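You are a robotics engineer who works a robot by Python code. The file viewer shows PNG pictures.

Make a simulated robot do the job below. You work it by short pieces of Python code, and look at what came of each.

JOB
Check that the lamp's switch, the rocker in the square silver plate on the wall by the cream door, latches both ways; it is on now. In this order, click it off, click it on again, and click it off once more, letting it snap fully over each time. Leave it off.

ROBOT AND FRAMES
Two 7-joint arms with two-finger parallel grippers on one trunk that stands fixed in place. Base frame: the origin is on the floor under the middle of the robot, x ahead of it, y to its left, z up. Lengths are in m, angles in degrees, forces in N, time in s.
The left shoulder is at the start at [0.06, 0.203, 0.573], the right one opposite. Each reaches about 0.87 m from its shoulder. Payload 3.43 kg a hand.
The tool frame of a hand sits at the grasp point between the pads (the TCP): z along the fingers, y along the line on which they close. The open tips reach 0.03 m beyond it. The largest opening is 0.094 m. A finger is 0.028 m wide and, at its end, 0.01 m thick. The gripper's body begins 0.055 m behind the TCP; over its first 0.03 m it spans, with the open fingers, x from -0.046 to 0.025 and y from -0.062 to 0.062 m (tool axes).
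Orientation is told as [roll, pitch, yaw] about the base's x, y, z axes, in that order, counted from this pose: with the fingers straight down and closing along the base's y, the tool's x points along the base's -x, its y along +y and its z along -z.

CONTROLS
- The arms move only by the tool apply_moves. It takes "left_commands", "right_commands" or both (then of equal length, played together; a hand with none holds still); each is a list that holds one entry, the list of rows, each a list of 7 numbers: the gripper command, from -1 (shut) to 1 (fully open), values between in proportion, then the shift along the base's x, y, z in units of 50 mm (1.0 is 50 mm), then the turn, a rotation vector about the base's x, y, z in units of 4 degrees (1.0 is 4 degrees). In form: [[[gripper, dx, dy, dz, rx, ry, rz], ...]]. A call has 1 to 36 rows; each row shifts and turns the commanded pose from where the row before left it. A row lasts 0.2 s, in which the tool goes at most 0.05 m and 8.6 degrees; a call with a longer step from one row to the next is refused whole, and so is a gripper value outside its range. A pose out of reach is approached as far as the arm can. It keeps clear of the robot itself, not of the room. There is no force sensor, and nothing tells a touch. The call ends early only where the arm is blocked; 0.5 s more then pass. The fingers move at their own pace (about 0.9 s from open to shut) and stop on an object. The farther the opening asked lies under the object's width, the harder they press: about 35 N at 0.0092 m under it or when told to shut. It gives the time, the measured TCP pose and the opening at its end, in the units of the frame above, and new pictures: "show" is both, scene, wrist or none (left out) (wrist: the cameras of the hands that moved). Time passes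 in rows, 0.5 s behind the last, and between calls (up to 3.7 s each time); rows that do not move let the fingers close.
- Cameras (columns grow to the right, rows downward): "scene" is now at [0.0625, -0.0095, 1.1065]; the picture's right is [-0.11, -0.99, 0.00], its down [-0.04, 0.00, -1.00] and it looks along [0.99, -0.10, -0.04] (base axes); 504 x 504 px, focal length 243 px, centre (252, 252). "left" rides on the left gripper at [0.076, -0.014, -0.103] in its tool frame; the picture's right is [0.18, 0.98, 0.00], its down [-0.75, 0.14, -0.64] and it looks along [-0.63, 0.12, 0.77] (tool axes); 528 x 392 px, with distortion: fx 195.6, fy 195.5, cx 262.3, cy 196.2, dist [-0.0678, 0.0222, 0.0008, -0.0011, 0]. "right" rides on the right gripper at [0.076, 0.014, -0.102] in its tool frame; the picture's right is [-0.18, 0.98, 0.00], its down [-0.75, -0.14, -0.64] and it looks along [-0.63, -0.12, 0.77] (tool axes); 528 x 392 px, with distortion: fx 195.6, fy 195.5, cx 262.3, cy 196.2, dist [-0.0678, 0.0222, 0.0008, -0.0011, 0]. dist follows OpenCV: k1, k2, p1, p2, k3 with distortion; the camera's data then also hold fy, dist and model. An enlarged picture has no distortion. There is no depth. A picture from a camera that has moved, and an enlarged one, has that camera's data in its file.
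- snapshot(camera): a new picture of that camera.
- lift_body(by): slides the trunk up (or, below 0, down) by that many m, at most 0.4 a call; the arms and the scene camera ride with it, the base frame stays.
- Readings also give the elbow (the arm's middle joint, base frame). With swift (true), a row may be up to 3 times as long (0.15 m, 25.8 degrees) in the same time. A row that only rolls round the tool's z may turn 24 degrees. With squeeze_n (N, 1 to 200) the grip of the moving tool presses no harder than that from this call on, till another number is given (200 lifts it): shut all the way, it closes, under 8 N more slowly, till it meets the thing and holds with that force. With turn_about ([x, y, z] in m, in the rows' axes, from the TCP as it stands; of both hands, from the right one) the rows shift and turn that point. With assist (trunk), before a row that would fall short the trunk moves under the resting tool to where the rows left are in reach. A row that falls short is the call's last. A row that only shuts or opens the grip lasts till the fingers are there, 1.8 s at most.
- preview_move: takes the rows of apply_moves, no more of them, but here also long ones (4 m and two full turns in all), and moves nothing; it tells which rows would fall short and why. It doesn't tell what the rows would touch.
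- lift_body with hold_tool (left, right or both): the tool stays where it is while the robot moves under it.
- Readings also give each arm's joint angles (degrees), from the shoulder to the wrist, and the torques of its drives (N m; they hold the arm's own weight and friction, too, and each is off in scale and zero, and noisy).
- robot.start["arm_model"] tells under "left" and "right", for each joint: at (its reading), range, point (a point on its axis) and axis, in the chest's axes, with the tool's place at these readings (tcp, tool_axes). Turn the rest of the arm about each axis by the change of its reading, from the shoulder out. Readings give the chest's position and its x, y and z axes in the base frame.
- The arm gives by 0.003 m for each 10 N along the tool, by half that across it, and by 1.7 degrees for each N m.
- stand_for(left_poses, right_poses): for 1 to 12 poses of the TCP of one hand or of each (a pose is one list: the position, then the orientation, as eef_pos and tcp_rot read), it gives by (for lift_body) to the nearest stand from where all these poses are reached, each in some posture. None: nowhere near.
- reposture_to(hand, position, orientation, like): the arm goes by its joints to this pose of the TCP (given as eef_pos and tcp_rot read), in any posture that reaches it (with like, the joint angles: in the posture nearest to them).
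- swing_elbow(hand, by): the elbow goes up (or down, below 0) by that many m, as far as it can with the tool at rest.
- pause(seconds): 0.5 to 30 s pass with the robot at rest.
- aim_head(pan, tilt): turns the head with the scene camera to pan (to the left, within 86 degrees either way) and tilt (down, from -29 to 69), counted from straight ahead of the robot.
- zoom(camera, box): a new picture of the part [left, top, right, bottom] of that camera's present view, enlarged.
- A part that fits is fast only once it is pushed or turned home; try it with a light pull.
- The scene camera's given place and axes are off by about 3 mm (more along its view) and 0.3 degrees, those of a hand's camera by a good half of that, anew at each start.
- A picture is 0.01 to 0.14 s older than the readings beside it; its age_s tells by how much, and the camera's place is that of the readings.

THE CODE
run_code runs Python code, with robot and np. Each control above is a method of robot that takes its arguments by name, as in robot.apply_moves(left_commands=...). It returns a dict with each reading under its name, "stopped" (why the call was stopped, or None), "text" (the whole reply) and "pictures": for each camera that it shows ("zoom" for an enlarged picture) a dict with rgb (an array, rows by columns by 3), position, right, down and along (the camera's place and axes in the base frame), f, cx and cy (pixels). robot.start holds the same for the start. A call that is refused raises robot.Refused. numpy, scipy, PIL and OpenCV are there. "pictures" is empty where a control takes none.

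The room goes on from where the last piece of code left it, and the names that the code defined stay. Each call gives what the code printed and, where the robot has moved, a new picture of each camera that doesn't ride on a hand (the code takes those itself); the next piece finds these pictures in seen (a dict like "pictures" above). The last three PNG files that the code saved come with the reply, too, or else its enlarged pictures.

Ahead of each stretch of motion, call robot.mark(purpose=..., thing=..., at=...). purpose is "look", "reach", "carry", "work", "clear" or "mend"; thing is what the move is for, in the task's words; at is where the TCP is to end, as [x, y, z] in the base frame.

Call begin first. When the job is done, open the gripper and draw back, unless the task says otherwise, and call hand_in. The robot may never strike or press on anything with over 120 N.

Request:
begin()

```text
The code runs in /workdir/runs/start0.
time: 0.0
left_eef_pos: [0.4248, 0.2034, 0.8569]
left_tcp_rot: [0.1, 0.0, 0.0]
left_width: 0.094
left_joint angles: [-28.2, 12.6, -4.5, 59.2, -19.2, 115.2, 16.5]
left_joint torques: [-2.19, -6.46, 2.7, -5.03, 0.03, 0.02, -0.19]
left_elbow: [0.1595, 0.268, 0.8983]
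right_eef_pos: [0.4242, -0.2028, 0.8581]
right_tcp_rot: [-0.1, 0.0, 0.1]
right_width: 0.0939
right_joint angles: [-45.2, 13.8, -28.6, 59.0, -13.9, 114.1, 11.9]
right_joint torques: [-3.65, -5.22, 1.08, -4.77, -0.03, 0.05, 0.07]
right_elbow: [0.1535, -0.2505, 0.901]
trunk travel left (down, up): [-0.128, 0.122]
chest position: [0.0013, -0.0, 0.5725]
chest axes: [[1.0, 0.0, -0.002], [0.0, 1.0, 0.0], [0.002, 0.0, 1.0]]
head pan, tilt: [-6.0, 2.0]
at 0 s; pictures: scene
```

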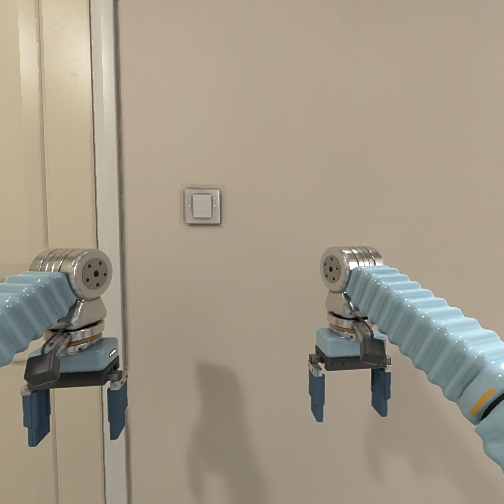

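```python
import numpy as np
from PIL import Image
print(robot.start.keys())
print(robot.start['arm_model'])
s=robot.start['pictures']['scene']
print({k:v for k,v in s.items() if k!='rgb'})
z=robot.zoom(camera='scene', box=[172,176,232,236])
print(z['text'])
z0=z['pictures']['zoom']
print({k:v for k,v in z0.items() if k!='rgb'}, z0['rgb'].shape)
Image.fromarray(z0['rgb']).save('z0.png')
l=robot.snapshot(camera='left'); r=robot.snapshot(camera='right')
Image.fromarray(l['pictures']['left']['rgb']).save('l0.png')
Image.fromarray(r['pictures']['right']['rgb']).save('r0.png')
print({k:v for k,v in l['pictures']['left'].items() if k!='rgb'})
print({k:v for k,v in r['pictures']['right'].items() if k!='rgb'})
```

```text
dict_keys(['stopped', 'text', 'time', 'left_eef_pos', 'left_tcp_rot', 'left_width', 'left_joint angles', 'left_joint torques', 'left_elbow', 'right_eef_pos', 'right_tcp_rot', 'right_width', 'right_joint angles', 'right_joint torques', 'right_elbow', 'trunk travel left (down, up)', 'chest position', 'chest axes', 'head pan, tilt', 'pictures', 'arm_model'])
{'left': {'at': [-28.16, 12.58, -4.51, 59.23, -19.25, 115.18, 16.49], 'range': [[-129.0, 129.0], [-84.0, 118.0], [-147.0, 147.0], [2.0, 147.0], [-164.0, 164.0], [-115.0, 115.0], [-172.0, 172.0]], 'point': [[0.0592, 0.1473, -0.1509], [0.0589, 0.2028, 0.0012], [0.0784, 0.2273, 0.0993], [0.1568, 0.2684, 0.3256], [0.2339, 0.2581, 0.4002], [0.4205, 0.2028, 0.4924], [0.4207, 0.2028, 0.4224]], 'axis': [[-0.0019, 0.3429, 0.9394], [0.4725, 0.8282, -0.3014], [-0.1901, -0.2381, -0.9525], [0.4033, 0.8656, -0.2969], [-0.8664, 0.2567, -0.4284], [0.2837, 0.9589, 0.001], [-0.0034, -0.0001, 1.0]], 'slides': [False, False, False, False, False, False, False], 'tcp': [0.4212, 0.2028, 0.2874], 'tool_axes': [[-1.0, -0.0001, -0.0034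], [-0.0001, 1.0, 0.0001], [0.0034, 0.0001, -1.0]]}, 'right': {'at': [-45.21, 13.8, -28.56, 58.98, -13.87, 114.12, 11.87], 'range': [[-129.0, 129.0], [-84.0, 118.0], [-147.0, 147.0], [2.0, 147.0], [-164.0, 164.0], [-115.0, 115.0], [-172.0, 172.0]], 'point': [[0.0592, -0.1473, -0.1509], [0.0589, -0.2028, 0.0012], [0.076, -0.2208, 0.1011], [0.1502, -0.2507, 0.3305], [0.2281, -0.2432, 0.4046], [0.4202, -0.2027, 0.4934], [0.4204, -0.2027, 0.4234]], 'axis': [[0.0019, 0.3429, -0.9394], [-0.7101, 0.6618, 0.2402], [0.1661, -0.1741, 0.9706], [-0.2967, 0.9299, 0.2175], [0.8915, 0.188, 0.4121], [-0.2059, 0.9786, -0.001], [0.0038, -0.0002, -1.0]], 'slides': [False, False, False, False, False, False, False], 'tcp': [0.4209, -0.2028, 0.2884], 'tool_axes': [[-1.0, -0.0003, -0.0038], [-0.0003, 1.0, -0.0002], [0.0038, -0.0002, -1.0]]}}
{'position': array([ 0.0625, -0.0095,  1.1065]), 'right': array([-1.051e-01, -9.945e-01,  2.000e-04]), 'down': array([-0.0358,  0.0035, -0.9994]), 'along': array([ 0.9938, -0.105 , -0.036 ]), 'f': 242.9, 'cx': 252.0, 'cy': 252.0, 'age_s': 0.02}
8.40 times; it has an f, cx and cy of its own
{'position': array([ 0.0625, -0.0095,  1.1065]), 'right': array([-1.051e-01, -9.945e-01,  2.000e-04]), 'down': array([-0.0358,  0.0035, -0.9994]), 'along': array([ 0.9938, -0.105 , -0.036 ]), 'f': 2040.0, 'cx': 672.0, 'cy': 638.4, 'age_s': 0.02} (504, 504, 3)
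{'position': array([0.348 , 0.1899, 0.9592]), 'right': array([-0.1854,  0.9827, -0.    ]), 'down': array([0.754 , 0.1424, 0.6412]), 'along': array([ 0.6301,  0.1189, -0.7674]), 'f': 195.6, 'cx': 262.3, 'cy': 196.2, 'fy': 195.5, 'dist': array([-0.0678,  0.0222,  0.0008, -0.0011,  0.    ]), 'model': 'radial', 'age_s': 0.015}
{'position': array([ 0.3483, -0.1887,  0.9609]), 'right': array([ 1.828e-01,  9.832e-01, -2.000e-04]), 'down': array([ 0.7549, -0.1403,  0.6408]), 'along': array([ 0.6299, -0.1172, -0.7677]), 'f': 195.6, 'cx': 262.3, 'cy': 196.2, 'fy': 195.5, 'dist': array([-0.0678,  0.0222,  0.0008, -0.0011,  0.    ]), 'model': 'radial', 'age_s': 0.023}
at 0 s; pictures: z0.png, l0.png, r0.png
```

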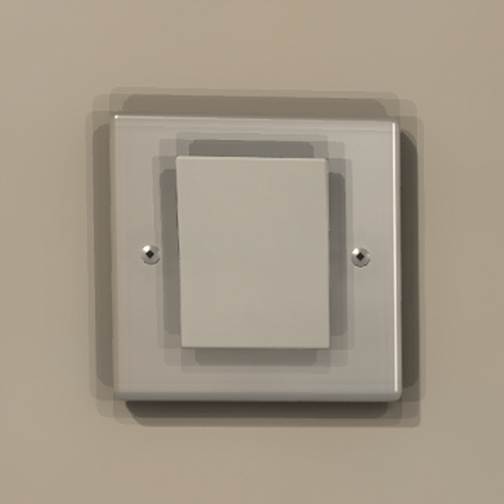

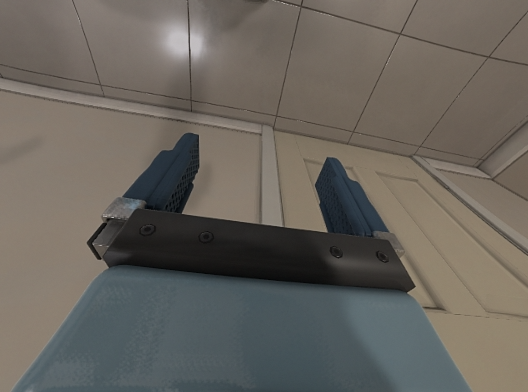

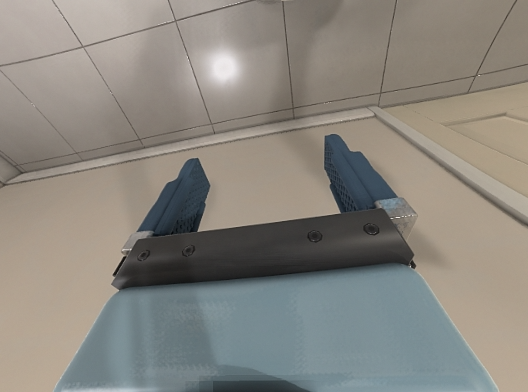

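```python
import cv2
def ray(p,u,v):
    if 'dist' in p and p.get('dist') is not None:
        K=np.array([[p['f'],0,p['cx']],[0,p.get('fy',p['f']),p['cy']],[0,0,1]])
        x,y=cv2.undistortPoints(np.array([[[u,v]]],float),K,np.array(p['dist'],float))[0,0]
    else:
        x,y=(u-p['cx'])/p['f'],(v-p['cy'])/p['f']
    d=x*np.array(p['right'])+y*np.array(p['down'])+np.array(p['along'])
    return np.array(p['position']),d/np.linalg.norm(d)
def hit(p,u,v,ax,val):
    o,d=ray(p,u,v); return o+d*(val-o[ax])/d[ax]
L0=l['pictures']['left'];R0=r['pictures']['right']
a=robot.zoom(camera='left',box=[180,70,330,220])['pictures']['zoom']
b=robot.zoom(camera='right',box=[270,60,420,210])['pictures']['zoom']
c=robot.zoom(camera='right',box=[20,90,170,240])['pictures']['zoom']
for n,p in zip('abc',(a,b,c)):
    Image.fromarray(p['rgb']).save(n+'.png'); print({k:v for k,v in p.items() if k!='rgb'},p['rgb'].shape)
```

```text
{'position': array([0.348 , 0.1899, 0.9592]), 'right': array([-0.1854,  0.9827, -0.    ]), 'down': array([0.754 , 0.1424, 0.6412]), 'along': array([ 0.6301,  0.1189, -0.7674]), 'f': 496.0, 'cx': 282.8, 'cy': 331.7, 'age_s': 0.015} (393, 528, 3)
{'position': array([ 0.3483, -0.1887,  0.9609]), 'right': array([ 1.828e-01,  9.832e-01, -2.000e-04]), 'down': array([ 0.7549, -0.1403,  0.6408]), 'along': array([ 0.6299, -0.1172, -0.7677]), 'f': 484.7, 'cx': 47.6, 'cy': 357.3, 'age_s': 0.023} (393, 528, 3)
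{'position': array([ 0.3483, -0.1887,  0.9609]), 'right': array([ 1.828e-01,  9.832e-01, -2.000e-04]), 'down': array([ 0.7549, -0.1403,  0.6408]), 'along': array([ 0.6299, -0.1172, -0.7677]), 'f': 488.2, 'cx': 698.1, 'cy': 278.6, 'age_s': 0.023} (393, 528, 3)
at 0 s; pictures: a.png, b.png, c.png
```

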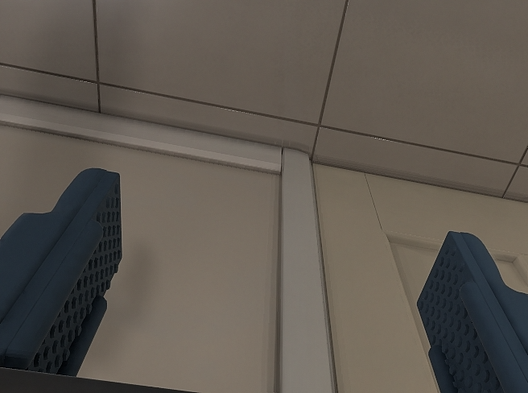

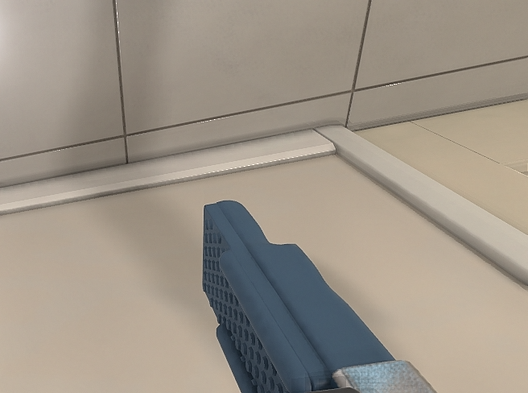

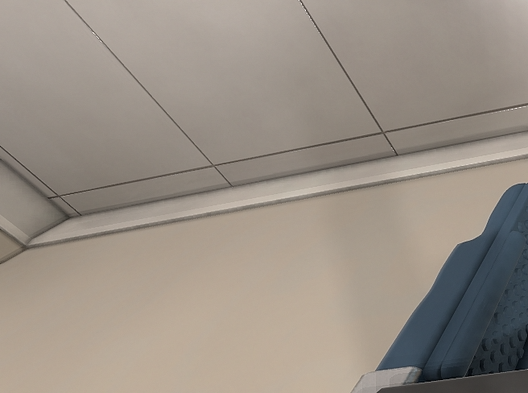

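```python
for p,pts in ((a,[(100,113),(281,147),(0,95),(311,161)]),(b,[(128,164),(314,128),(0,188),(346,125)]),(c,[(396,155),(232,186),(80,216)])):
    for u,v in pts: print(np.round(hit(p,u,v,2,0),4))
    print()
for X in (0.66,0.68,0.70):
    P=[hit(z0,u,v,0,X) for u,v in [(111,115),(399,121),(400,397),(115,394),(177,157),(329,159),(329,347),(182,346),(150,254),(361,257)]]
    print(X); print(np.round(P,4))
```

```text
[ 0.6823 -0.0897  0.    ]
[0.6817 0.2493 0.    ]
[ 0.684  -0.2653  0.    ]
[0.6975 0.312  0.    ]

[ 0.6856 -0.0931  0.    ]
[0.6832 0.2505 0.    ]
[ 0.6858 -0.3484  0.    ]
[0.6886 0.3077 0.    ]

[ 0.6848 -0.9019  0.    ]
[ 0.6857 -1.3012  0.    ]
[ 0.6895 -1.7088  0.    ]

0.66
[[0.66   0.0875 1.2341]
 [0.66   0.0065 1.2343]
 [0.66   0.0066 1.1551]
 [0.66   0.0872 1.1552]
 [0.66   0.0693 1.2227]
 [0.66   0.0265 1.223 ]
 [0.66   0.0268 1.1692]
 [0.66   0.0683 1.169 ]
 [0.66   0.077  1.195 ]
 [0.66   0.0175 1.1951]]
0.68
[[0.68   0.0908 1.2384]
 [0.68   0.007  1.2385]
 [0.68   0.0071 1.1567]
 [0.68   0.0904 1.1568]
 [0.68   0.0719 1.2265]
 [0.68   0.0277 1.2269]
 [0.68   0.028  1.1713]
 [0.68   0.0709 1.1711]
 [0.68   0.0799 1.198 ]
 [0.68   0.0184 1.1981]]
0.7
[[0.7    0.094  1.2426]
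 [0.7    0.0076 1.2428]
 [0.7    0.0076 1.1583]
 [0.7    0.0936 1.1585]
 [0.7    0.0745 1.2304]
 [0.7    0.0289 1.2308]
 [0.7    0.0292 1.1734]
 [0.7    0.0735 1.1732]
 [0.7    0.0828 1.201 ]
 [0.7    0.0193 1.2011]]
at 0 s; pictures: none, as the robot has not moved
```

```python
from scipy.spatial.transform import Rotation as Rot
R_home=np.array([[-1,0,0],[0,1,0],[0,0,-1.]])
def Rtool(rpy): return Rot.from_euler('xyz',rpy,degrees=True).as_matrix()@R_home
def rpy_of(R): return Rot.from_matrix(R@R_home.T).as_euler('xyz',degrees=True)
for up in (0,10,15,20,25,30,35):
  for yaw in (0,-15):
    rpy=[0,-90-up,yaw]; R=Rtool(rpy); zt=R[:,2]
    poses=[list(np.array(t)-0.03*zt)+list(rpy_of(R)) for t in ([0.70,0.05,1.222],[0.70,0.05,1.18],[0.64,0.05,1.22])]
    try:
        o=robot.stand_for(left_poses=[[float(x) for x in p] for p in poses]); print(up,yaw,o['text'])
    except Exception as e: print(up,yaw,e)
f=robot.zoom(camera='scene',box=[15,350,135,470])['pictures']['zoom']
Image.fromarray(f['rgb']).save('f.png')
f2=robot.zoom(camera='scene',box=[295,330,405,440])['pictures']['zoom']
Image.fromarray(f2['rgb']).save('f2.png')
```

```text
solution.py:74: UserWarning: Gimbal lock detected. Setting third angle to zero since it is not possible to uniquely determine all angles.
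0 0 by: None
0 -15 by: None
10 0 by: None
10 -15 by: None
15 0 by: None
15 -15 by: None
20 0 by: None
20 -15 by: None
25 0 by: None
25 -15 by: None
30 0 by: None
30 -15 by: 0.1
35 0 by: 0.1
35 -15 by: 0.1
at 0 s; pictures: scene, f.png, f2.png
```

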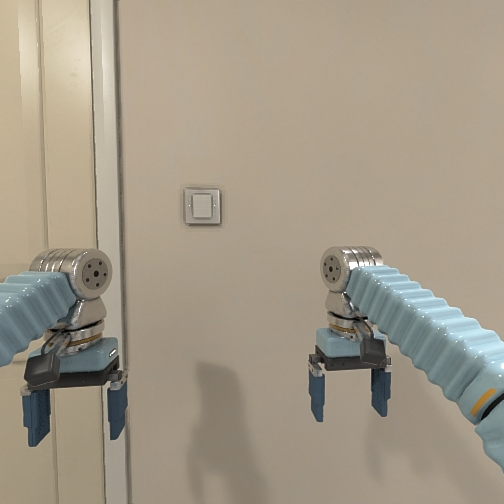

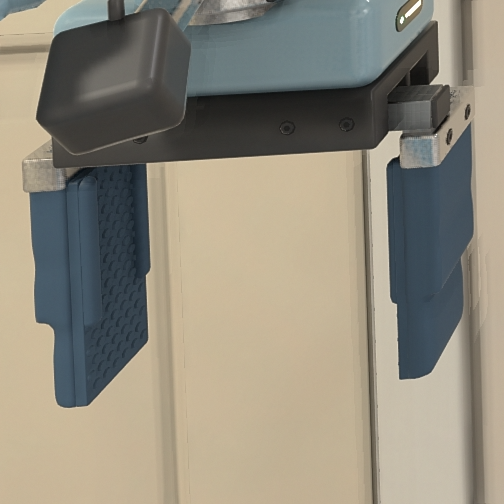

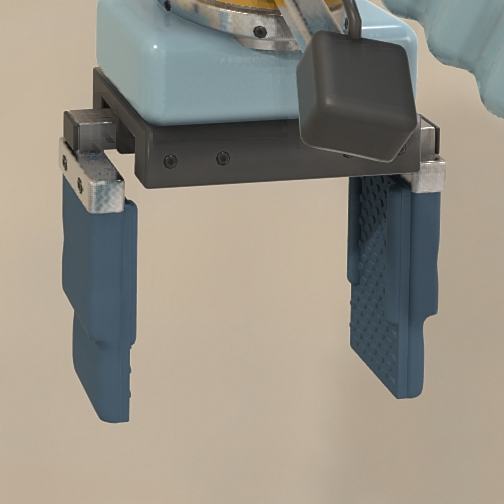

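```python
zA=robot.zoom(camera='scene', box=[160,164,244,248])['pictures']['zoom']
robot.mark(purpose='reach',thing="the lamp's switch",at=[0.425,0.203,0.975])
o=robot.lift_body(by=0.118)
print(o['text'])
sB=robot.snapshot(camera='scene')['pictures']['scene']
def proj(p,X):
    d=np.array(X)-p['position']; z=d@p['along']
    return np.array([p['cx']+p['f']*(d@p['right'])/z,p['cy']+p['f']*(d@p['down'])/z])
u,v=proj(sB,[0.695,0.05,1.2]); print(u,v,sB['position'])
u=int(u);v=int(v)
zB=robot.zoom(camera='scene', box=[u-42,v-42,u+42,v+42])['pictures']['zoom']
Image.fromarray(zA['rgb']).resize((1008,1008),Image.BICUBIC).save('zA.png')
Image.fromarray(zB['rgb']).resize((1008,1008),Image.BICUBIC).save('zB.png')
```

```text
time: 1.9
left_eef_pos: [0.4247, 0.2033, 0.9742]
left_tcp_rot: [0.1, 0.1, 0.0]
left_width: 0.094
left_joint angles: [-28.0, 12.5, -4.3, 59.4, -19.3, 115.2, 16.6]
left_joint torques: [-2.79, -6.31, 2.56, -5.31, 0.02, 0.1, -0.25]
left_elbow: [0.1611, 0.2695, 1.0152]
right_eef_pos: [0.4241, -0.2017, 0.9746]
right_tcp_rot: [-0.1, 0.1, 0.1]
right_width: 0.0939
right_joint angles: [-45.1, 13.7, -28.2, 59.0, -14.0, 114.2, 12.0]
right_joint torques: [-3.37, -4.82, 1.11, -4.89, 0.03, 0.17, 0.01]
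right_elbow: [0.1488, -0.2523, 1.0191]
trunk travel left (down, up): [-0.246, 0.004]
chest position: [0.0014, -0.0001, 0.6891]
chest axes: [[1.0, 0.0, -0.0021], [0.0, 1.0, -0.0001], [0.0021, 0.0001, 1.0]]
head pan, tilt: [-6.0, 2.0]
203.0523731591555 252.58301325700853 [ 0.0628 -0.0094  1.224 ]
at 2 s; pictures: scene, zA.png, zB.png
```

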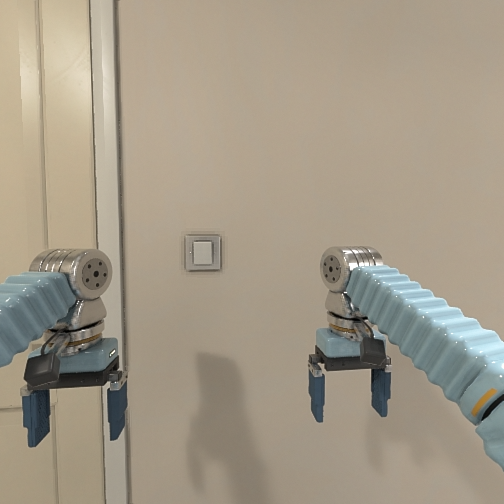

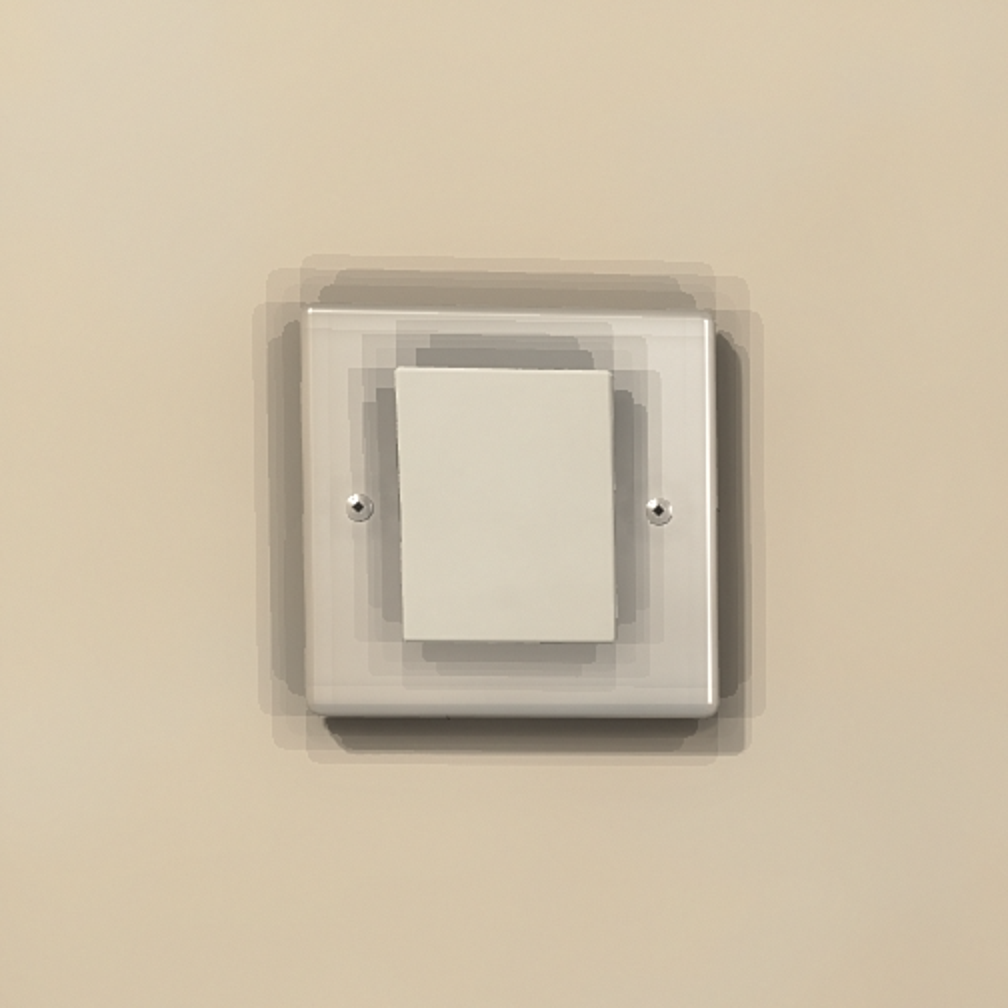

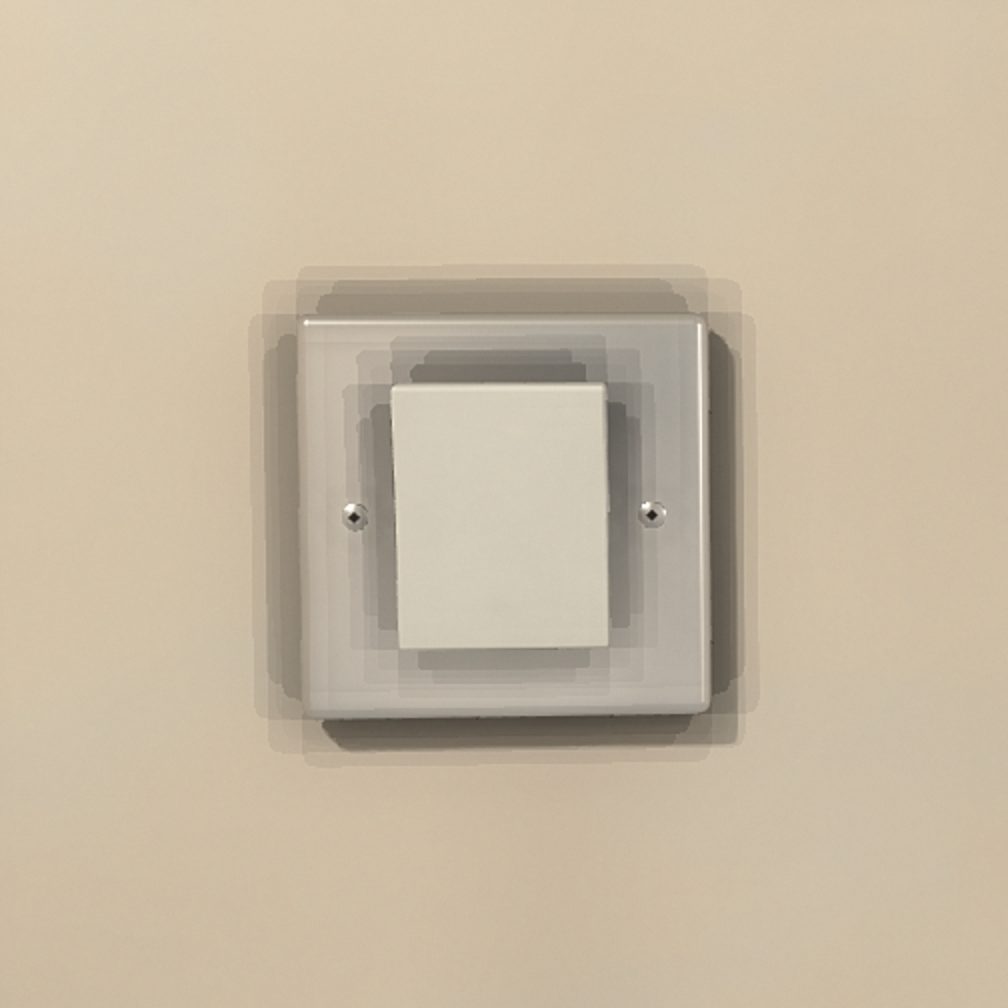

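```python
def tri(obs):
    A=np.zeros((3,3));B=np.zeros(3)
    rs=[ray(p,u,v) for p,u,v in obs]
    for o,d in rs:
        M=np.eye(3)-np.outer(d,d);A+=M;B+=M@o
    X=np.linalg.solve(A,B)
    return X,[round(float(np.linalg.norm(np.cross(X-o,d))),4) for o,d in rs]
ptsA=dict(sl=(358,507),sr=(658,510),tl=(395,367),tr=(613,370),bl=(404,640),br=(615,641))
ptsB=dict(sl=(354,517),sr=(652,514.5),tl=(391,383),tr=(608,382),bl=(399,648),br=(609,646))
for k in ptsA:
    X,e=tri([(zA,ptsA[k][0]/2,ptsA[k][1]/2),(zB,ptsB[k][0]/2,ptsB[k][1]/2)]); print(k,np.round(X,4),e)
state=o
def rows_to(p0,R0,p1,R1,n,g,ease=True,via=None):
    s=np.linspace(0,1,n+1)
    if ease: s=0.5*s+0.5*(3*s**2-2*s**3)
    rv=Rot.from_matrix(R1@R0.T).as_rotvec(degrees=True)
    if via is None: P=[p0+(p1-p0)*t for t in s]
    else: P=[(1-t)**2*p0+2*t*(1-t)*np.array(via)+t*t*p1 for t in s]
    return [[float(g)]+[float(x) for x in (P[i+1]-P[i])/0.05]+[float(x) for x in rv*(s[i+1]-s[i])/4] for i in range(n)]
p0=np.array(o['left_eef_pos']);R0_=Rtool(o['left_tcp_rot'])
tipT=np.array([0.014,0,0.03])
for up,yaw in ((35,0),(35,-10),(30,-15),(30,-10),(25,-15),(40,0)):
    R1=Rtool([0,-90-up,yaw])
    p1=np.array([0.64,0.05,1.22])-R1@tipT
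    rows=rows_to(p0,R0_,p1,R1,20,-1)+rows_to(p1,R1,p1+[0.06,0,0],R1,4,-1,False)
    try:
        t=robot.preview_move(left_commands=[rows]); print(up,yaw,t['text'])
    except Exception as e: print(up,yaw,e)
```

```text
sl [0.6877 0.0808 1.1991] [0.0003, 0.0003]
sr [0.6872 0.0188 1.1994] [0.0003, 0.0003]
tl [0.6823 0.0723 1.2272] [0.0003, 0.0003]
tr [0.6819 0.0276 1.2275] [0.0003, 0.0003]
bl [0.6869 0.0716 1.1715] [0.0002, 0.0002]
br [0.6857 0.0279 1.1717] [0.0003, 0.0003]
35 0 every row is in reach
35 -10 every row is in reach
30 -15 every row is in reach
30 -10 every row is in reach
25 -15 every row is in reach
40 0 every row is in reach
at 2 s; pictures: scene
```

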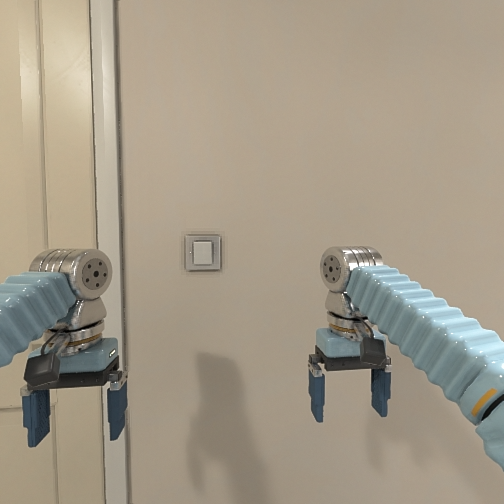

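```python
RP=Rtool([0,-120,-10])
tip_goal=np.array([0.648,0.048,1.218])
p1=tip_goal-RP@tipT
rows=rows_to(p0,R0_,p1,RP,19,-1)
print(np.abs(np.array(rows)).max(0), robot.preview_move(left_commands=[rows])['text'])
robot.mark(purpose='reach',thing="the lamp's switch (upper half of the rocker)",at=[float(x) for x in p1])
o=robot.apply_moves(left_commands=[rows],show='wrist')
print(o['text'])
def tip(o): return np.array(o['left_eef_pos'])+Rtool(o['left_tcp_rot'])@tipT
print('tip',tip(o), 'goal tcp',p1)
L1=o['pictures']['left']
Image.fromarray(L1['rgb']).resize((1056,784),Image.BICUBIC).save('l1.png')
zC=robot.zoom(camera='scene', box=[u-42,v-42,u+42,v+42])['pictures']['zoom']
Image.fromarray(zC['rgb']).resize((1008,1008),Image.BICUBIC).save('zC.png')
```

```text
[1.         0.25094023 0.19669748 0.3168301  0.17320626 1.96832259
 0.10094327] every row is in reach
time: 7.0
left_eef_pos: [0.6153, 0.0539, 1.216]
left_tcp_rot: [179.8, -59.9, 170.0]
left_width: 0.0
left_joint angles: [-33.1, 18.0, 1.5, 70.5, -151.1, 27.1, 125.4]
left_joint torques: [-2.74, -9.77, 3.29, -6.96, -0.42, 0.63, -0.19]
left_elbow: [0.1764, 0.2373, 1.0128]
right_eef_pos: [0.424, -0.2019, 0.975]
right_tcp_rot: [-0.1, 0.1, 0.1]
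right_width: 0.0939
right_joint angles: [-45.1, 13.8, -28.2, 58.9, -13.9, 114.3, 12.0]
right_joint torques: [-3.74, -5.21, 1.06, -4.73, -0.02, 0.08, 0.03]
right_elbow: [0.1488, -0.2523, 1.0191]
left joints allow a turn about the tool's z of: [330.0, -120.0]
trunk travel left (down, up): [-0.246, 0.004]
chest position: [0.0015, -0.0003, 0.6891]
chest axes: [[1.0, 0.0, -0.0021], [0.0, 1.0, 0.0002], [0.0021, -0.0002, 1.0]]
head pan, tilt: [-6.0, 2.0]
tip [0.64775638 0.04807073 1.21893311] goal tcp [0.61552029 0.05372705 1.21512436]
at 7 s; pictures: scene, l1.png, zC.png
```

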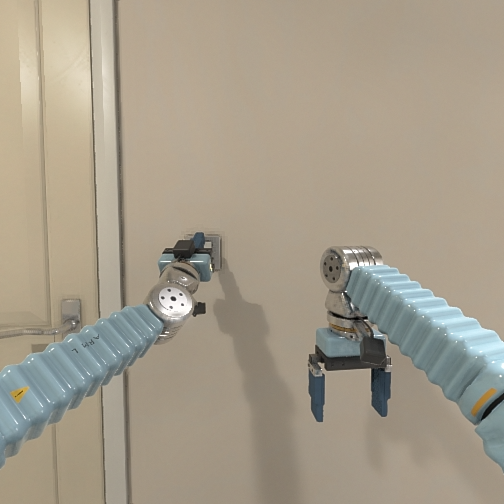

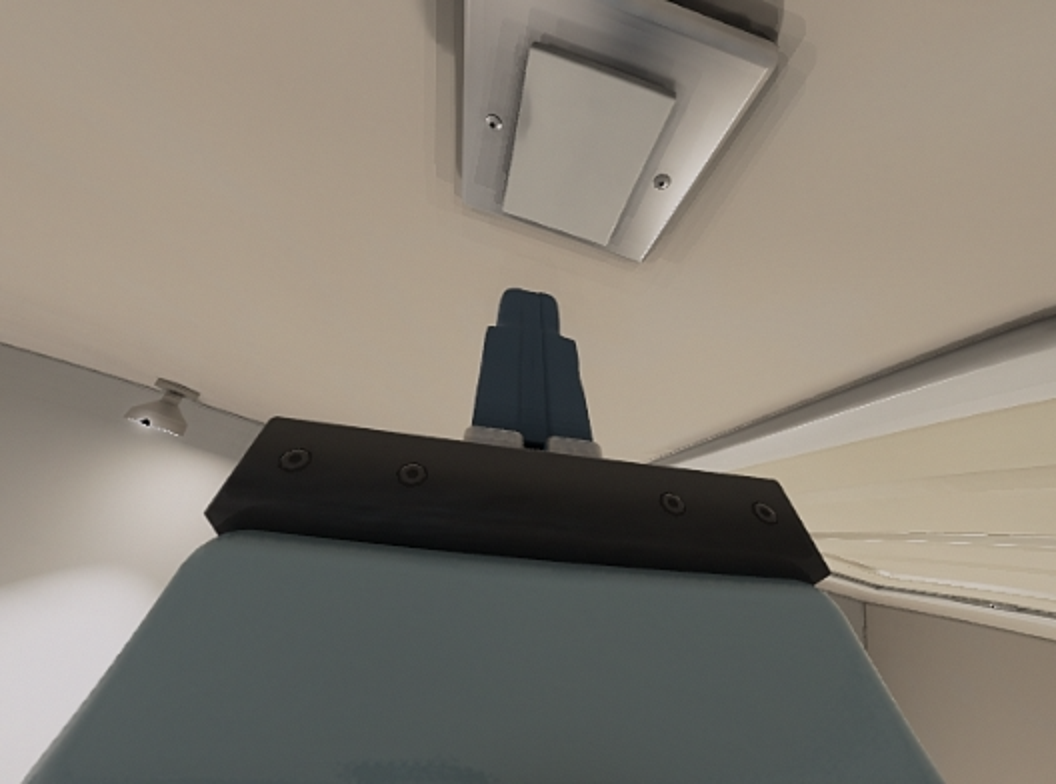

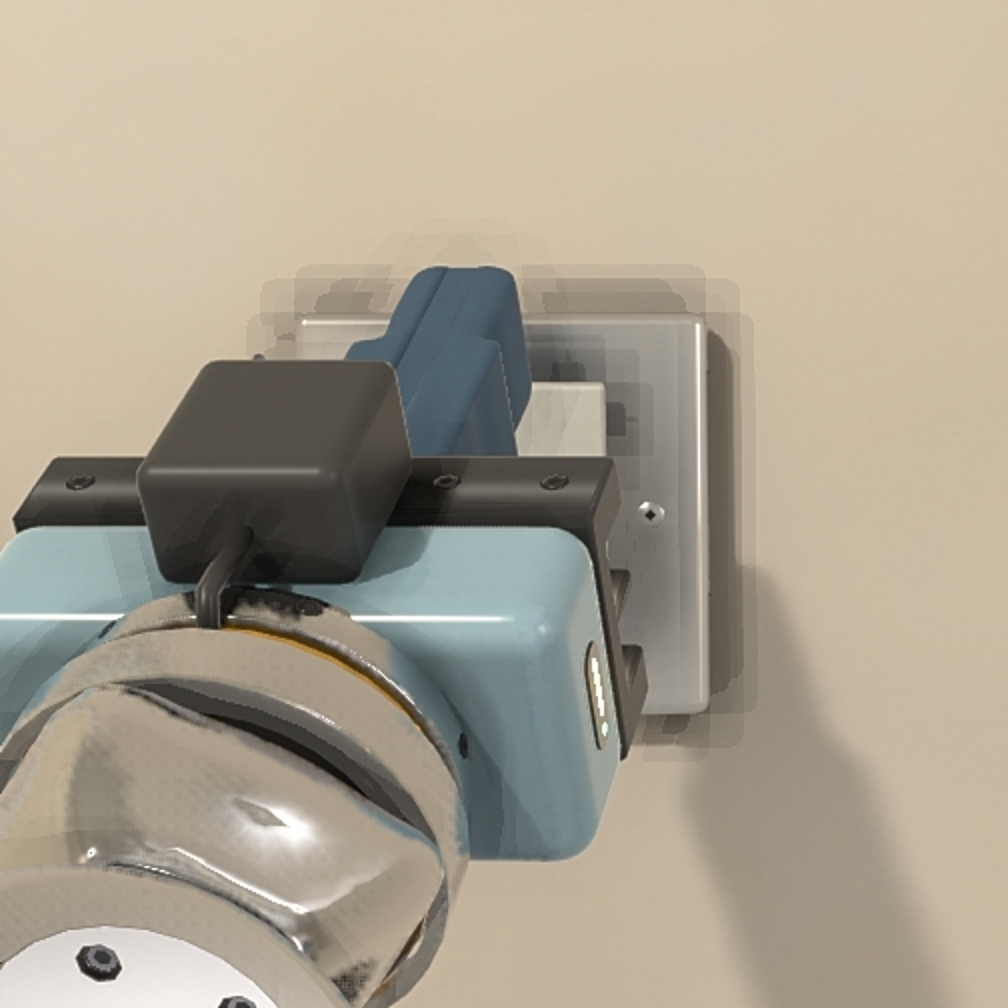

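```python
zl=robot.zoom(camera='left',box=[220,0,400,160])['pictures']['zoom']
print({k:v for k,v in zl.items() if k!='rgb'},zl['rgb'].shape)
Image.fromarray(zl['rgb']).resize((zl['rgb'].shape[1]*2,zl['rgb'].shape[0]*2),Image.BICUBIC).save('zl.png')
ptsL=dict(sl=(662,182),sr=(493,122),tl=(606,246),tr=(503,212),bl=(675,96),br=(533,42))
for k in ptsA:
    X,e=tri([(zA,ptsA[k][0]/2,ptsA[k][1]/2),(zB,ptsB[k][0]/2,ptsB[k][1]/2),(L1,ptsL[k][0]/2,ptsL[k][1]/2)]); print(k,np.round(X,4),e)
print(proj(zB,tip(o))*2, proj(zl,tip(o))*2)
```

```text
{'position': array([0.5623, 0.0503, 1.1006]), 'right': array([ 0.2611,  0.9523, -0.1582]), 'down': array([-0.8942,  0.3003,  0.3318]), 'along': array([0.3635, 0.0548, 0.93  ]), 'f': 448.0, 'cx': 147.3, 'cy': 476.1, 'age_s': 0.021} (393, 528, 3)
sl [0.6984 0.0828 1.1995] [0.0012, 0.001, 0.0009]
sr [0.698  0.0186 1.1996] [0.0018, 0.0007, 0.0017]
tl [0.6871 0.0732 1.2276] [0.0005, 0.0007, 0.0005]
tr [0.6868 0.0279 1.2279] [0.0007, 0.0005, 0.0002]
bl [0.6992 0.0733 1.1714] [0.0014, 0.001, 0.0006]
br [0.6991 0.0281 1.1713] [0.0019, 0.0008, 0.0014]
[491.19513143 424.31082588] [303.93823788 711.84307344]
at 7 s; pictures: zl.png
```

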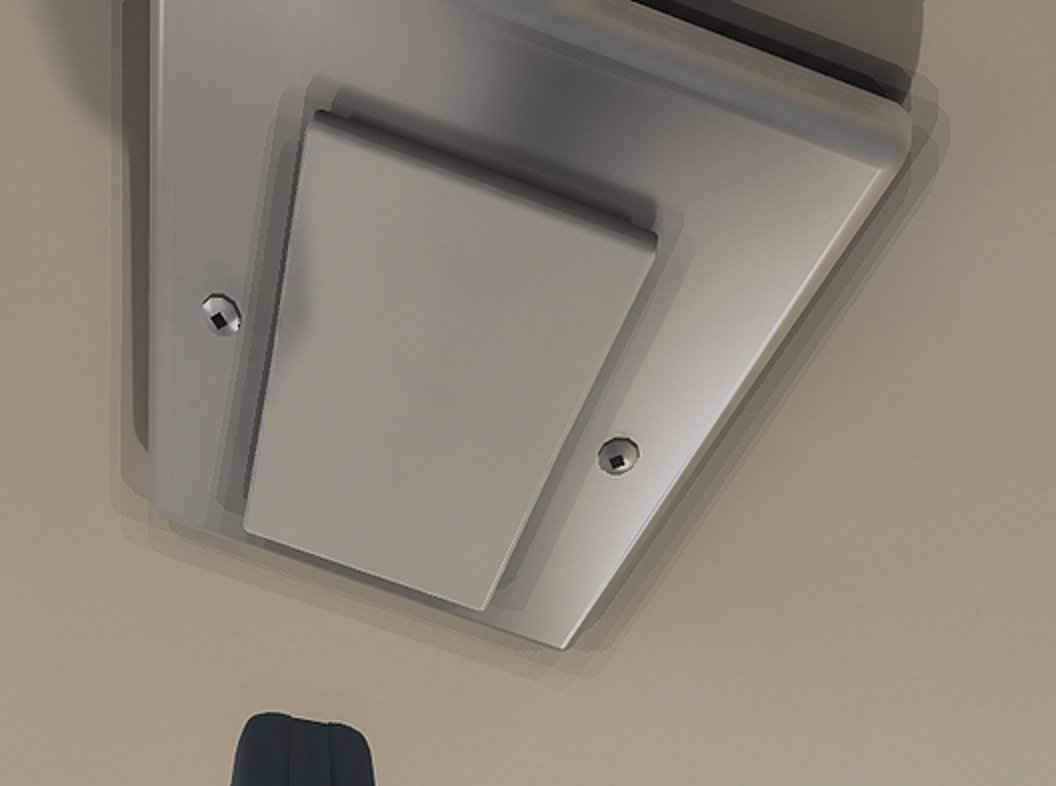

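```python
from scipy.optimize import least_squares
ptsZ=dict(sl=(617,461),sr=(219,320),tl=(484,609),tr=(244,528),bl=(657,252),br=(309,127))
def model(q):
    x,y,z,ws,w,h,tilt,dx,dz=q[:9]
    c=np.array([x+dx,y,z+dz]); upv=np.array([-np.sin(tilt),0,np.cos(tilt)]); Y=np.array([0,1.,0])
    return dict(sl=np.array([x,y+ws/2,z]),sr=np.array([x,y-ws/2,z]),tl=c+upv*h/2+Y*w/2,tr=c+upv*h/2-Y*w/2,bl=c-upv*h/2+Y*w/2,br=c-upv*h/2-Y*w/2)
def pert(p,rv,dp):
    Rm=Rot.from_rotvec(rv).as_matrix(); p=dict(p)
    for k in('right','down','along'): p[k]=Rm@p[k]
    p['position']=p['position']+dp; return p
def res(q):
    M=model(q); r=[]
    A_=pert(zA,q[9:12],q[12:15]);B_=pert(zB,q[9:12],q[12:15]+np.array([0,0,q[21]]));Z_=pert(zl,q[15:18],q[18:21])
    for k in M:
        r+=list((proj(A_,M[k])*2-ptsA[k])/1.5)+list((proj(B_,M[k])*2-ptsB[k])/1.5)+list((proj(Z_,M[k])*2-ptsZ[k])/2)
    r+=list(q[9:12]/np.radians(.3))+list(q[12:15]/.003)+list(q[15:18]/np.radians(.2))+list(q[18:21]/.0017)+[q[21]/.001]
    return np.array(r)
q0=np.r_[0.698,0.05,1.2,0.064,0.045,0.056,0.18,-0.005,0,np.zeros(13)]
S=least_squares(res,q0,x_scale=0.01); q=S.x
print(np.round(q,4),np.degrees(q[6]),S.cost); print(np.round(np.sqrt(np.diag(np.linalg.inv(S.jac.T@S.jac)))[:9],4))
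for k,vv in model(q).items(): print(k,np.round(vv,4))
print('scene mean',seen['scene']['rgb'].mean((0,1)) if 'scene' in seen else None)
sOn=robot.snapshot(camera='scene')['pictures']['scene']; print(sOn['rgb'][20:200,260:480].mean((0,1)))
```

```text
[ 6.8990e-01  5.0300e-02  1.1946e+00  6.2300e-02  4.4100e-02  5.6000e-02
  1.0510e-01 -4.9000e-03  2.0000e-04  3.8000e-03  4.1000e-03  2.0000e-04
  2.0000e-04  4.0000e-04 -2.4000e-03  8.0000e-04 -3.0000e-04  8.0000e-04
 -1.0000e-04 -1.0000e-04  8.0000e-04  1.0000e-04] 6.02437667739711 5.8373388245806765
[0.0022 0.0017 0.0018 0.0005 0.0003 0.0004 0.0118 0.0005 0.0002]
sl [0.6899 0.0815 1.1946]
sr [0.6899 0.0192 1.1946]
tl [0.6821 0.0724 1.2226]
tr [0.6821 0.0283 1.2226]
bl [0.688  0.0724 1.1669]
br [0.688  0.0283 1.1669]
scene mean [164.8727836  155.59249417 138.59592309]
[175.51712121 161.49833333 141.86305556]
at 7 s; pictures: none, as the robot has not moved
```

```python
cmd_tip=tip_goal.copy()
def go(pts,g=-1,show='wrist'):
    global cmd_tip
    rows=[];c=cmd_tip.copy()
    for p in pts:
        p=np.array(p,float); rows.append([g]+[float(x) for x in (p-c)/0.05]+[0,0,0]); c=p
    o=robot.apply_moves(left_commands=[rows],show=show)
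    cmd_tip=c
    print('stopped',o['stopped'],'t',o['time'],'tip',np.round(tip(o),4),'cmd',cmd_tip,'rot',o['left_tcp_rot'],'tq',o['left_joint torques'])
    return o
def tcp_of(t): return [float(x) for x in np.array(t)-RP@tipT]
def look(name):
    p=robot.snapshot(camera='left')['pictures']['left']
    Image.fromarray(p['rgb']).resize((1056,784),Image.BICUBIC).save(name+'_full.png')
    z=robot.zoom(camera='left',box=[170,20,410,220])['pictures']['zoom']
    im=Image.fromarray(z['rgb']).resize((z['rgb'].shape[1]*2,z['rgb'].shape[0]*2),Image.BICUBIC)
    im.save(name+'_z.png')
    s=robot.snapshot(camera='scene')['pictures']['scene']; print('wall',s['rgb'][20:200,260:480].mean((0,1)))
    return p,z,s
robot.mark(purpose='work',thing="the lamp's switch: click it off",at=tcp_of([0.6895,0.049,1.2125]))
o=go([[0.657,0.0483,1.2155],[0.668,0.0488,1.2132],[0.676,0.049,1.2125],[0.681,0.049,1.2125],[0.6845,0.049,1.2125],[0.6875,0.049,1.2125],[0.6895,0.049,1.2125]])
P1=look('p1')
```

```text
stopped None t 8.6 tip [0.685  0.0494 1.214 ] cmd [0.6895 0.049  1.2125] rot [-179.9, -60.0, 169.9] tq [-1.42, -8.38, 2.04, -7.38, -0.1, 0.51, -0.22]
wall [79.34229798 72.27010101 63.20964646]
at 9 s; pictures: scene, p1_full.png, p1_z.png
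```

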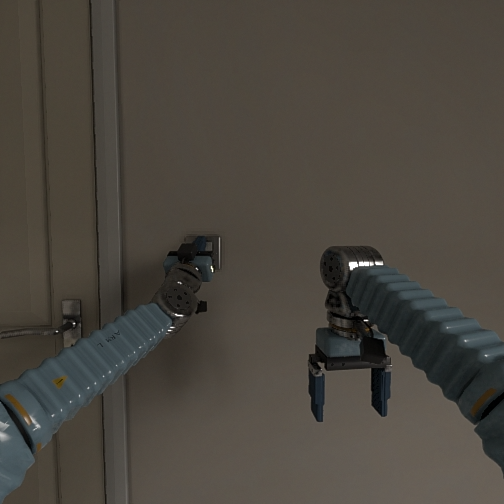

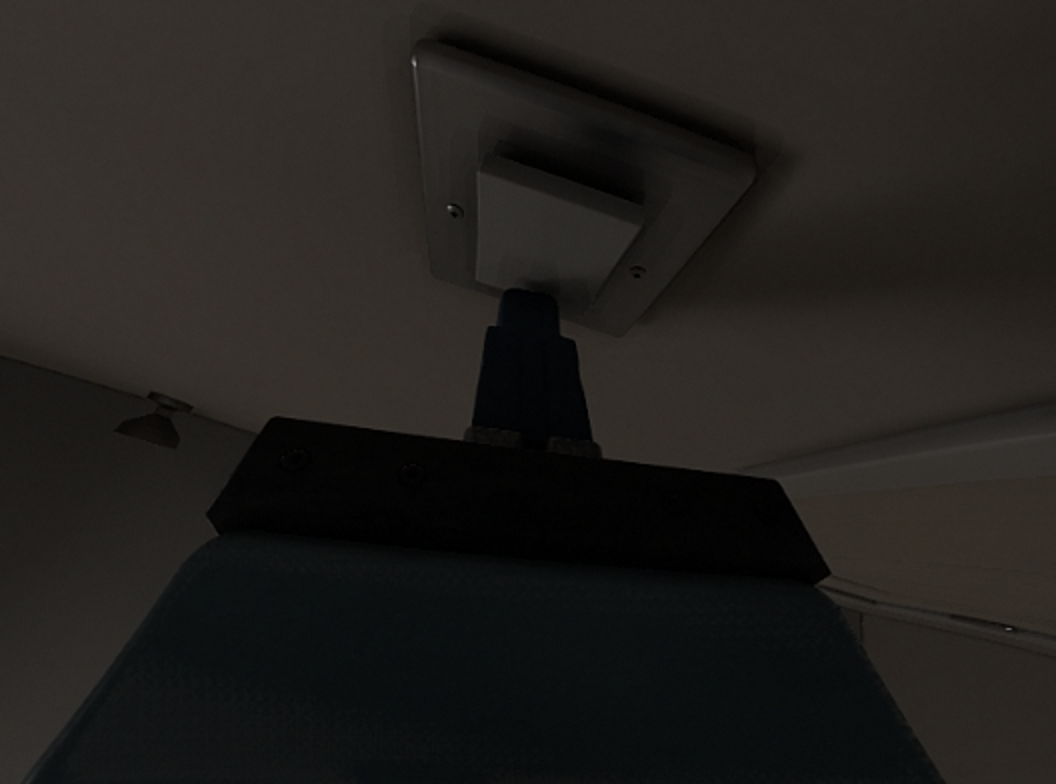

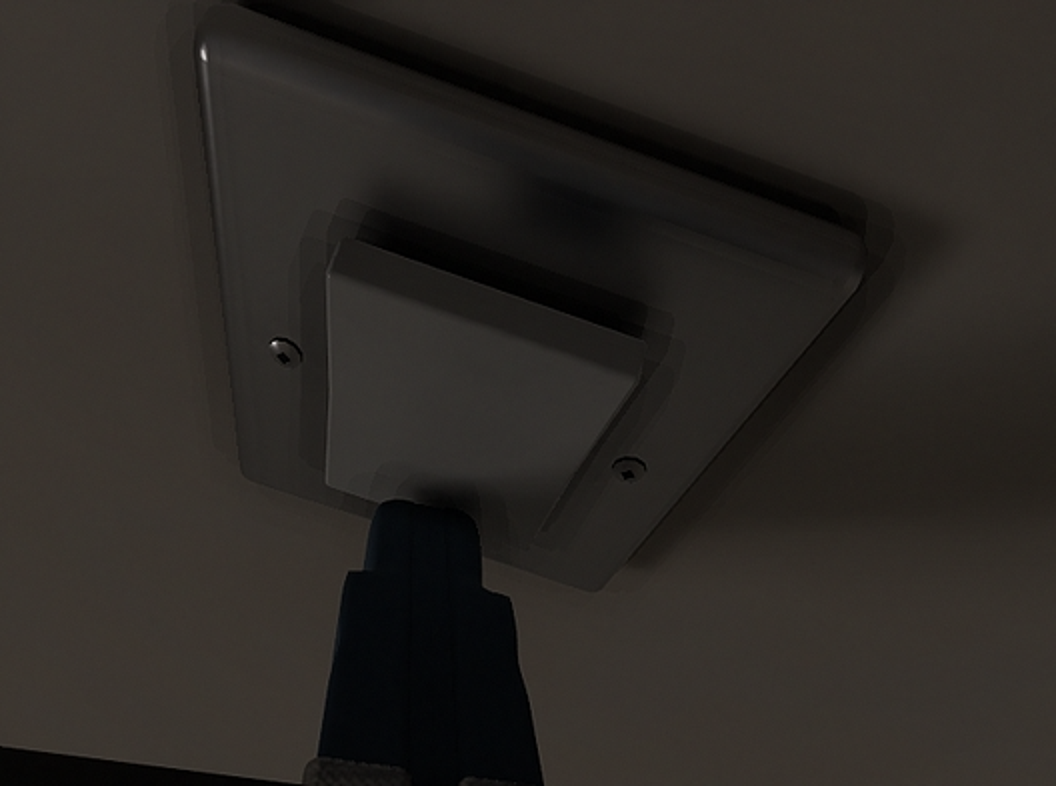

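```python
robot.mark(purpose='reach',thing="the lamp's switch (lower half of the rocker)",at=tcp_of([0.668,0.049,1.1765]))
o=go([[0.680,0.049,1.2125],[0.669,0.049,1.209],[0.664,0.049,1.197],[0.664,0.049,1.184],[0.668,0.049,1.1765]])
P2=look('p2')
Image.fromarray(np.clip(P2[1]['rgb'].astype(float)*2.5,0,255).astype(np.uint8)).resize((1056,786),Image.BICUBIC).save('p2_z.png')
```

```text
stopped None t 10.0 tip [0.668  0.0493 1.1783] cmd [0.668  0.049  1.1765] rot [180.0, -59.9, 170.0] tq [-3.5, -9.74, 3.36, -7.37, -0.3, 0.71, -0.24]
wall [79.50712121 72.45368687 63.40005051]
at 10 s; pictures: scene, p2_full.png, p2_z.png
```

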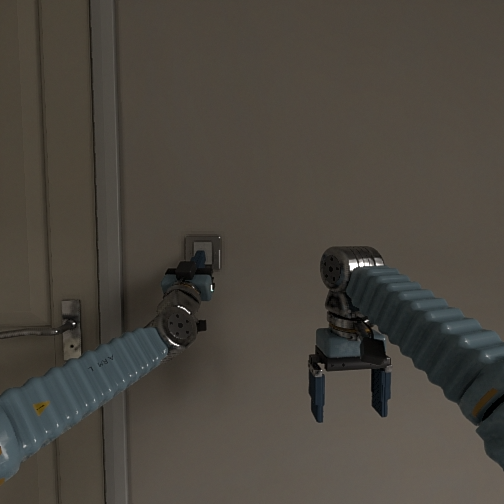

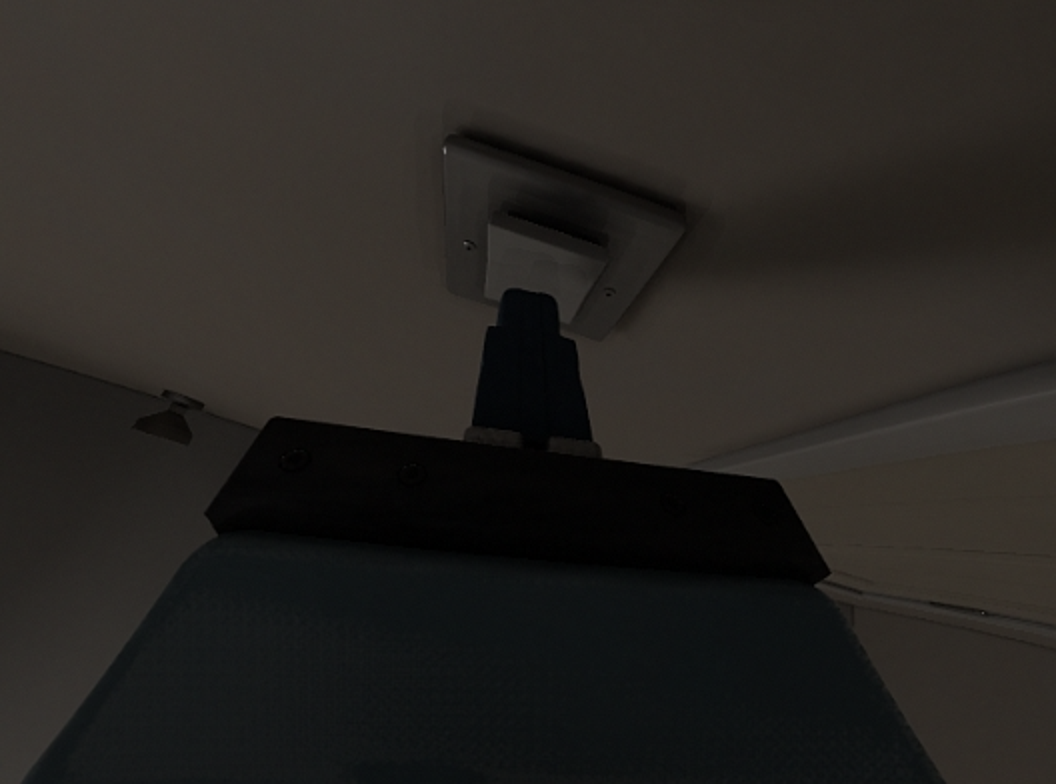

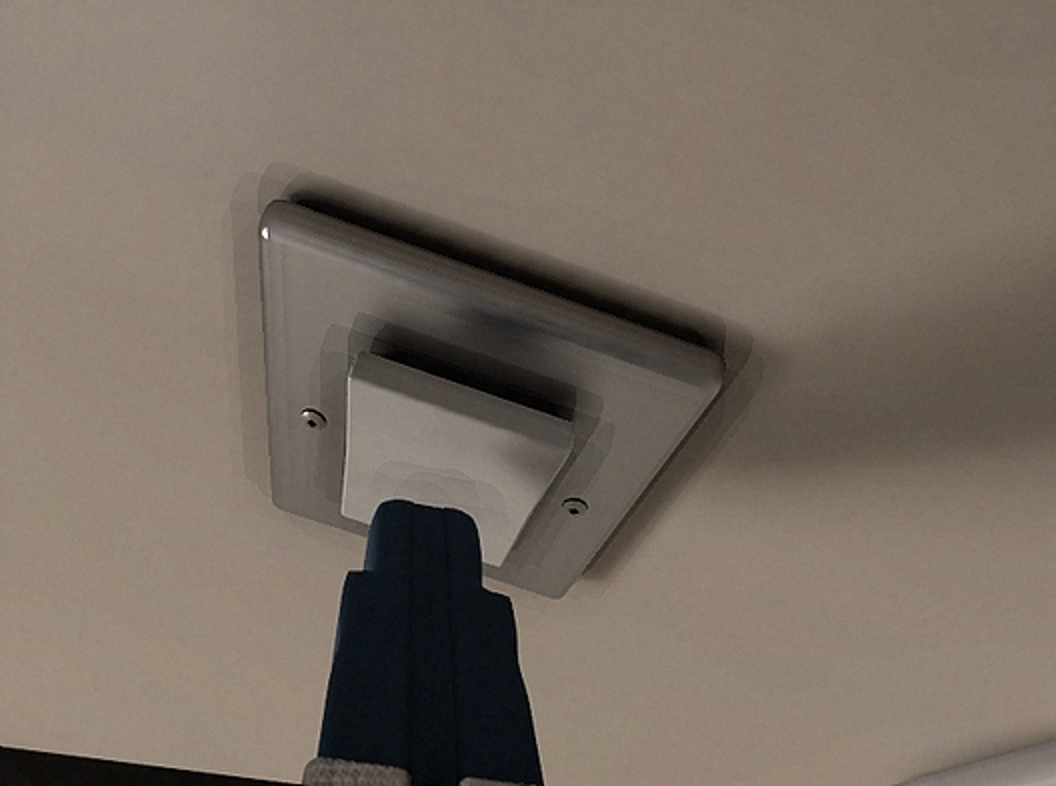

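```python
for name,obs in dict(sl=[(zl,617,461),(P1[1],628,474),(P2[1],574,510)],sr=[(zl,219,320),(P1[1],283,358),(P2[1],311,423)]).items():
    X,e=tri([(p,a_/2,b_/2) for p,a_,b_ in obs]); print(name,np.round(X,4),e)
    zc=X[2]
assert 1.191<zc<1.199
robot.mark(purpose='work',thing="the lamp's switch: click it on",at=tcp_of([0.6885,0.049,1.175]))
o=go([[0.675,0.049,1.175],[0.680,0.049,1.175],[0.6835,0.049,1.175],[0.6865,0.049,1.175],[0.6885,0.049,1.175]])
P3=look('p3')
```

```text
sl [0.69   0.0815 1.1936] [0.0002, 0.0002, 0.0002]
sr [0.6893 0.0189 1.1931] [0.0004, 0.0003, 0.0002]
stopped None t 11.4 tip [0.6836 0.0497 1.1762] cmd [0.6885 0.049  1.175 ] rot [179.9, -59.9, 169.9] tq [-0.82, -8.3, 1.42, -6.64, 0.03, 0.56, -0.17]
wall [175.48078283 161.47666667 141.84628788]
at 11 s; pictures: scene, p3_full.png, p3_z.png
```

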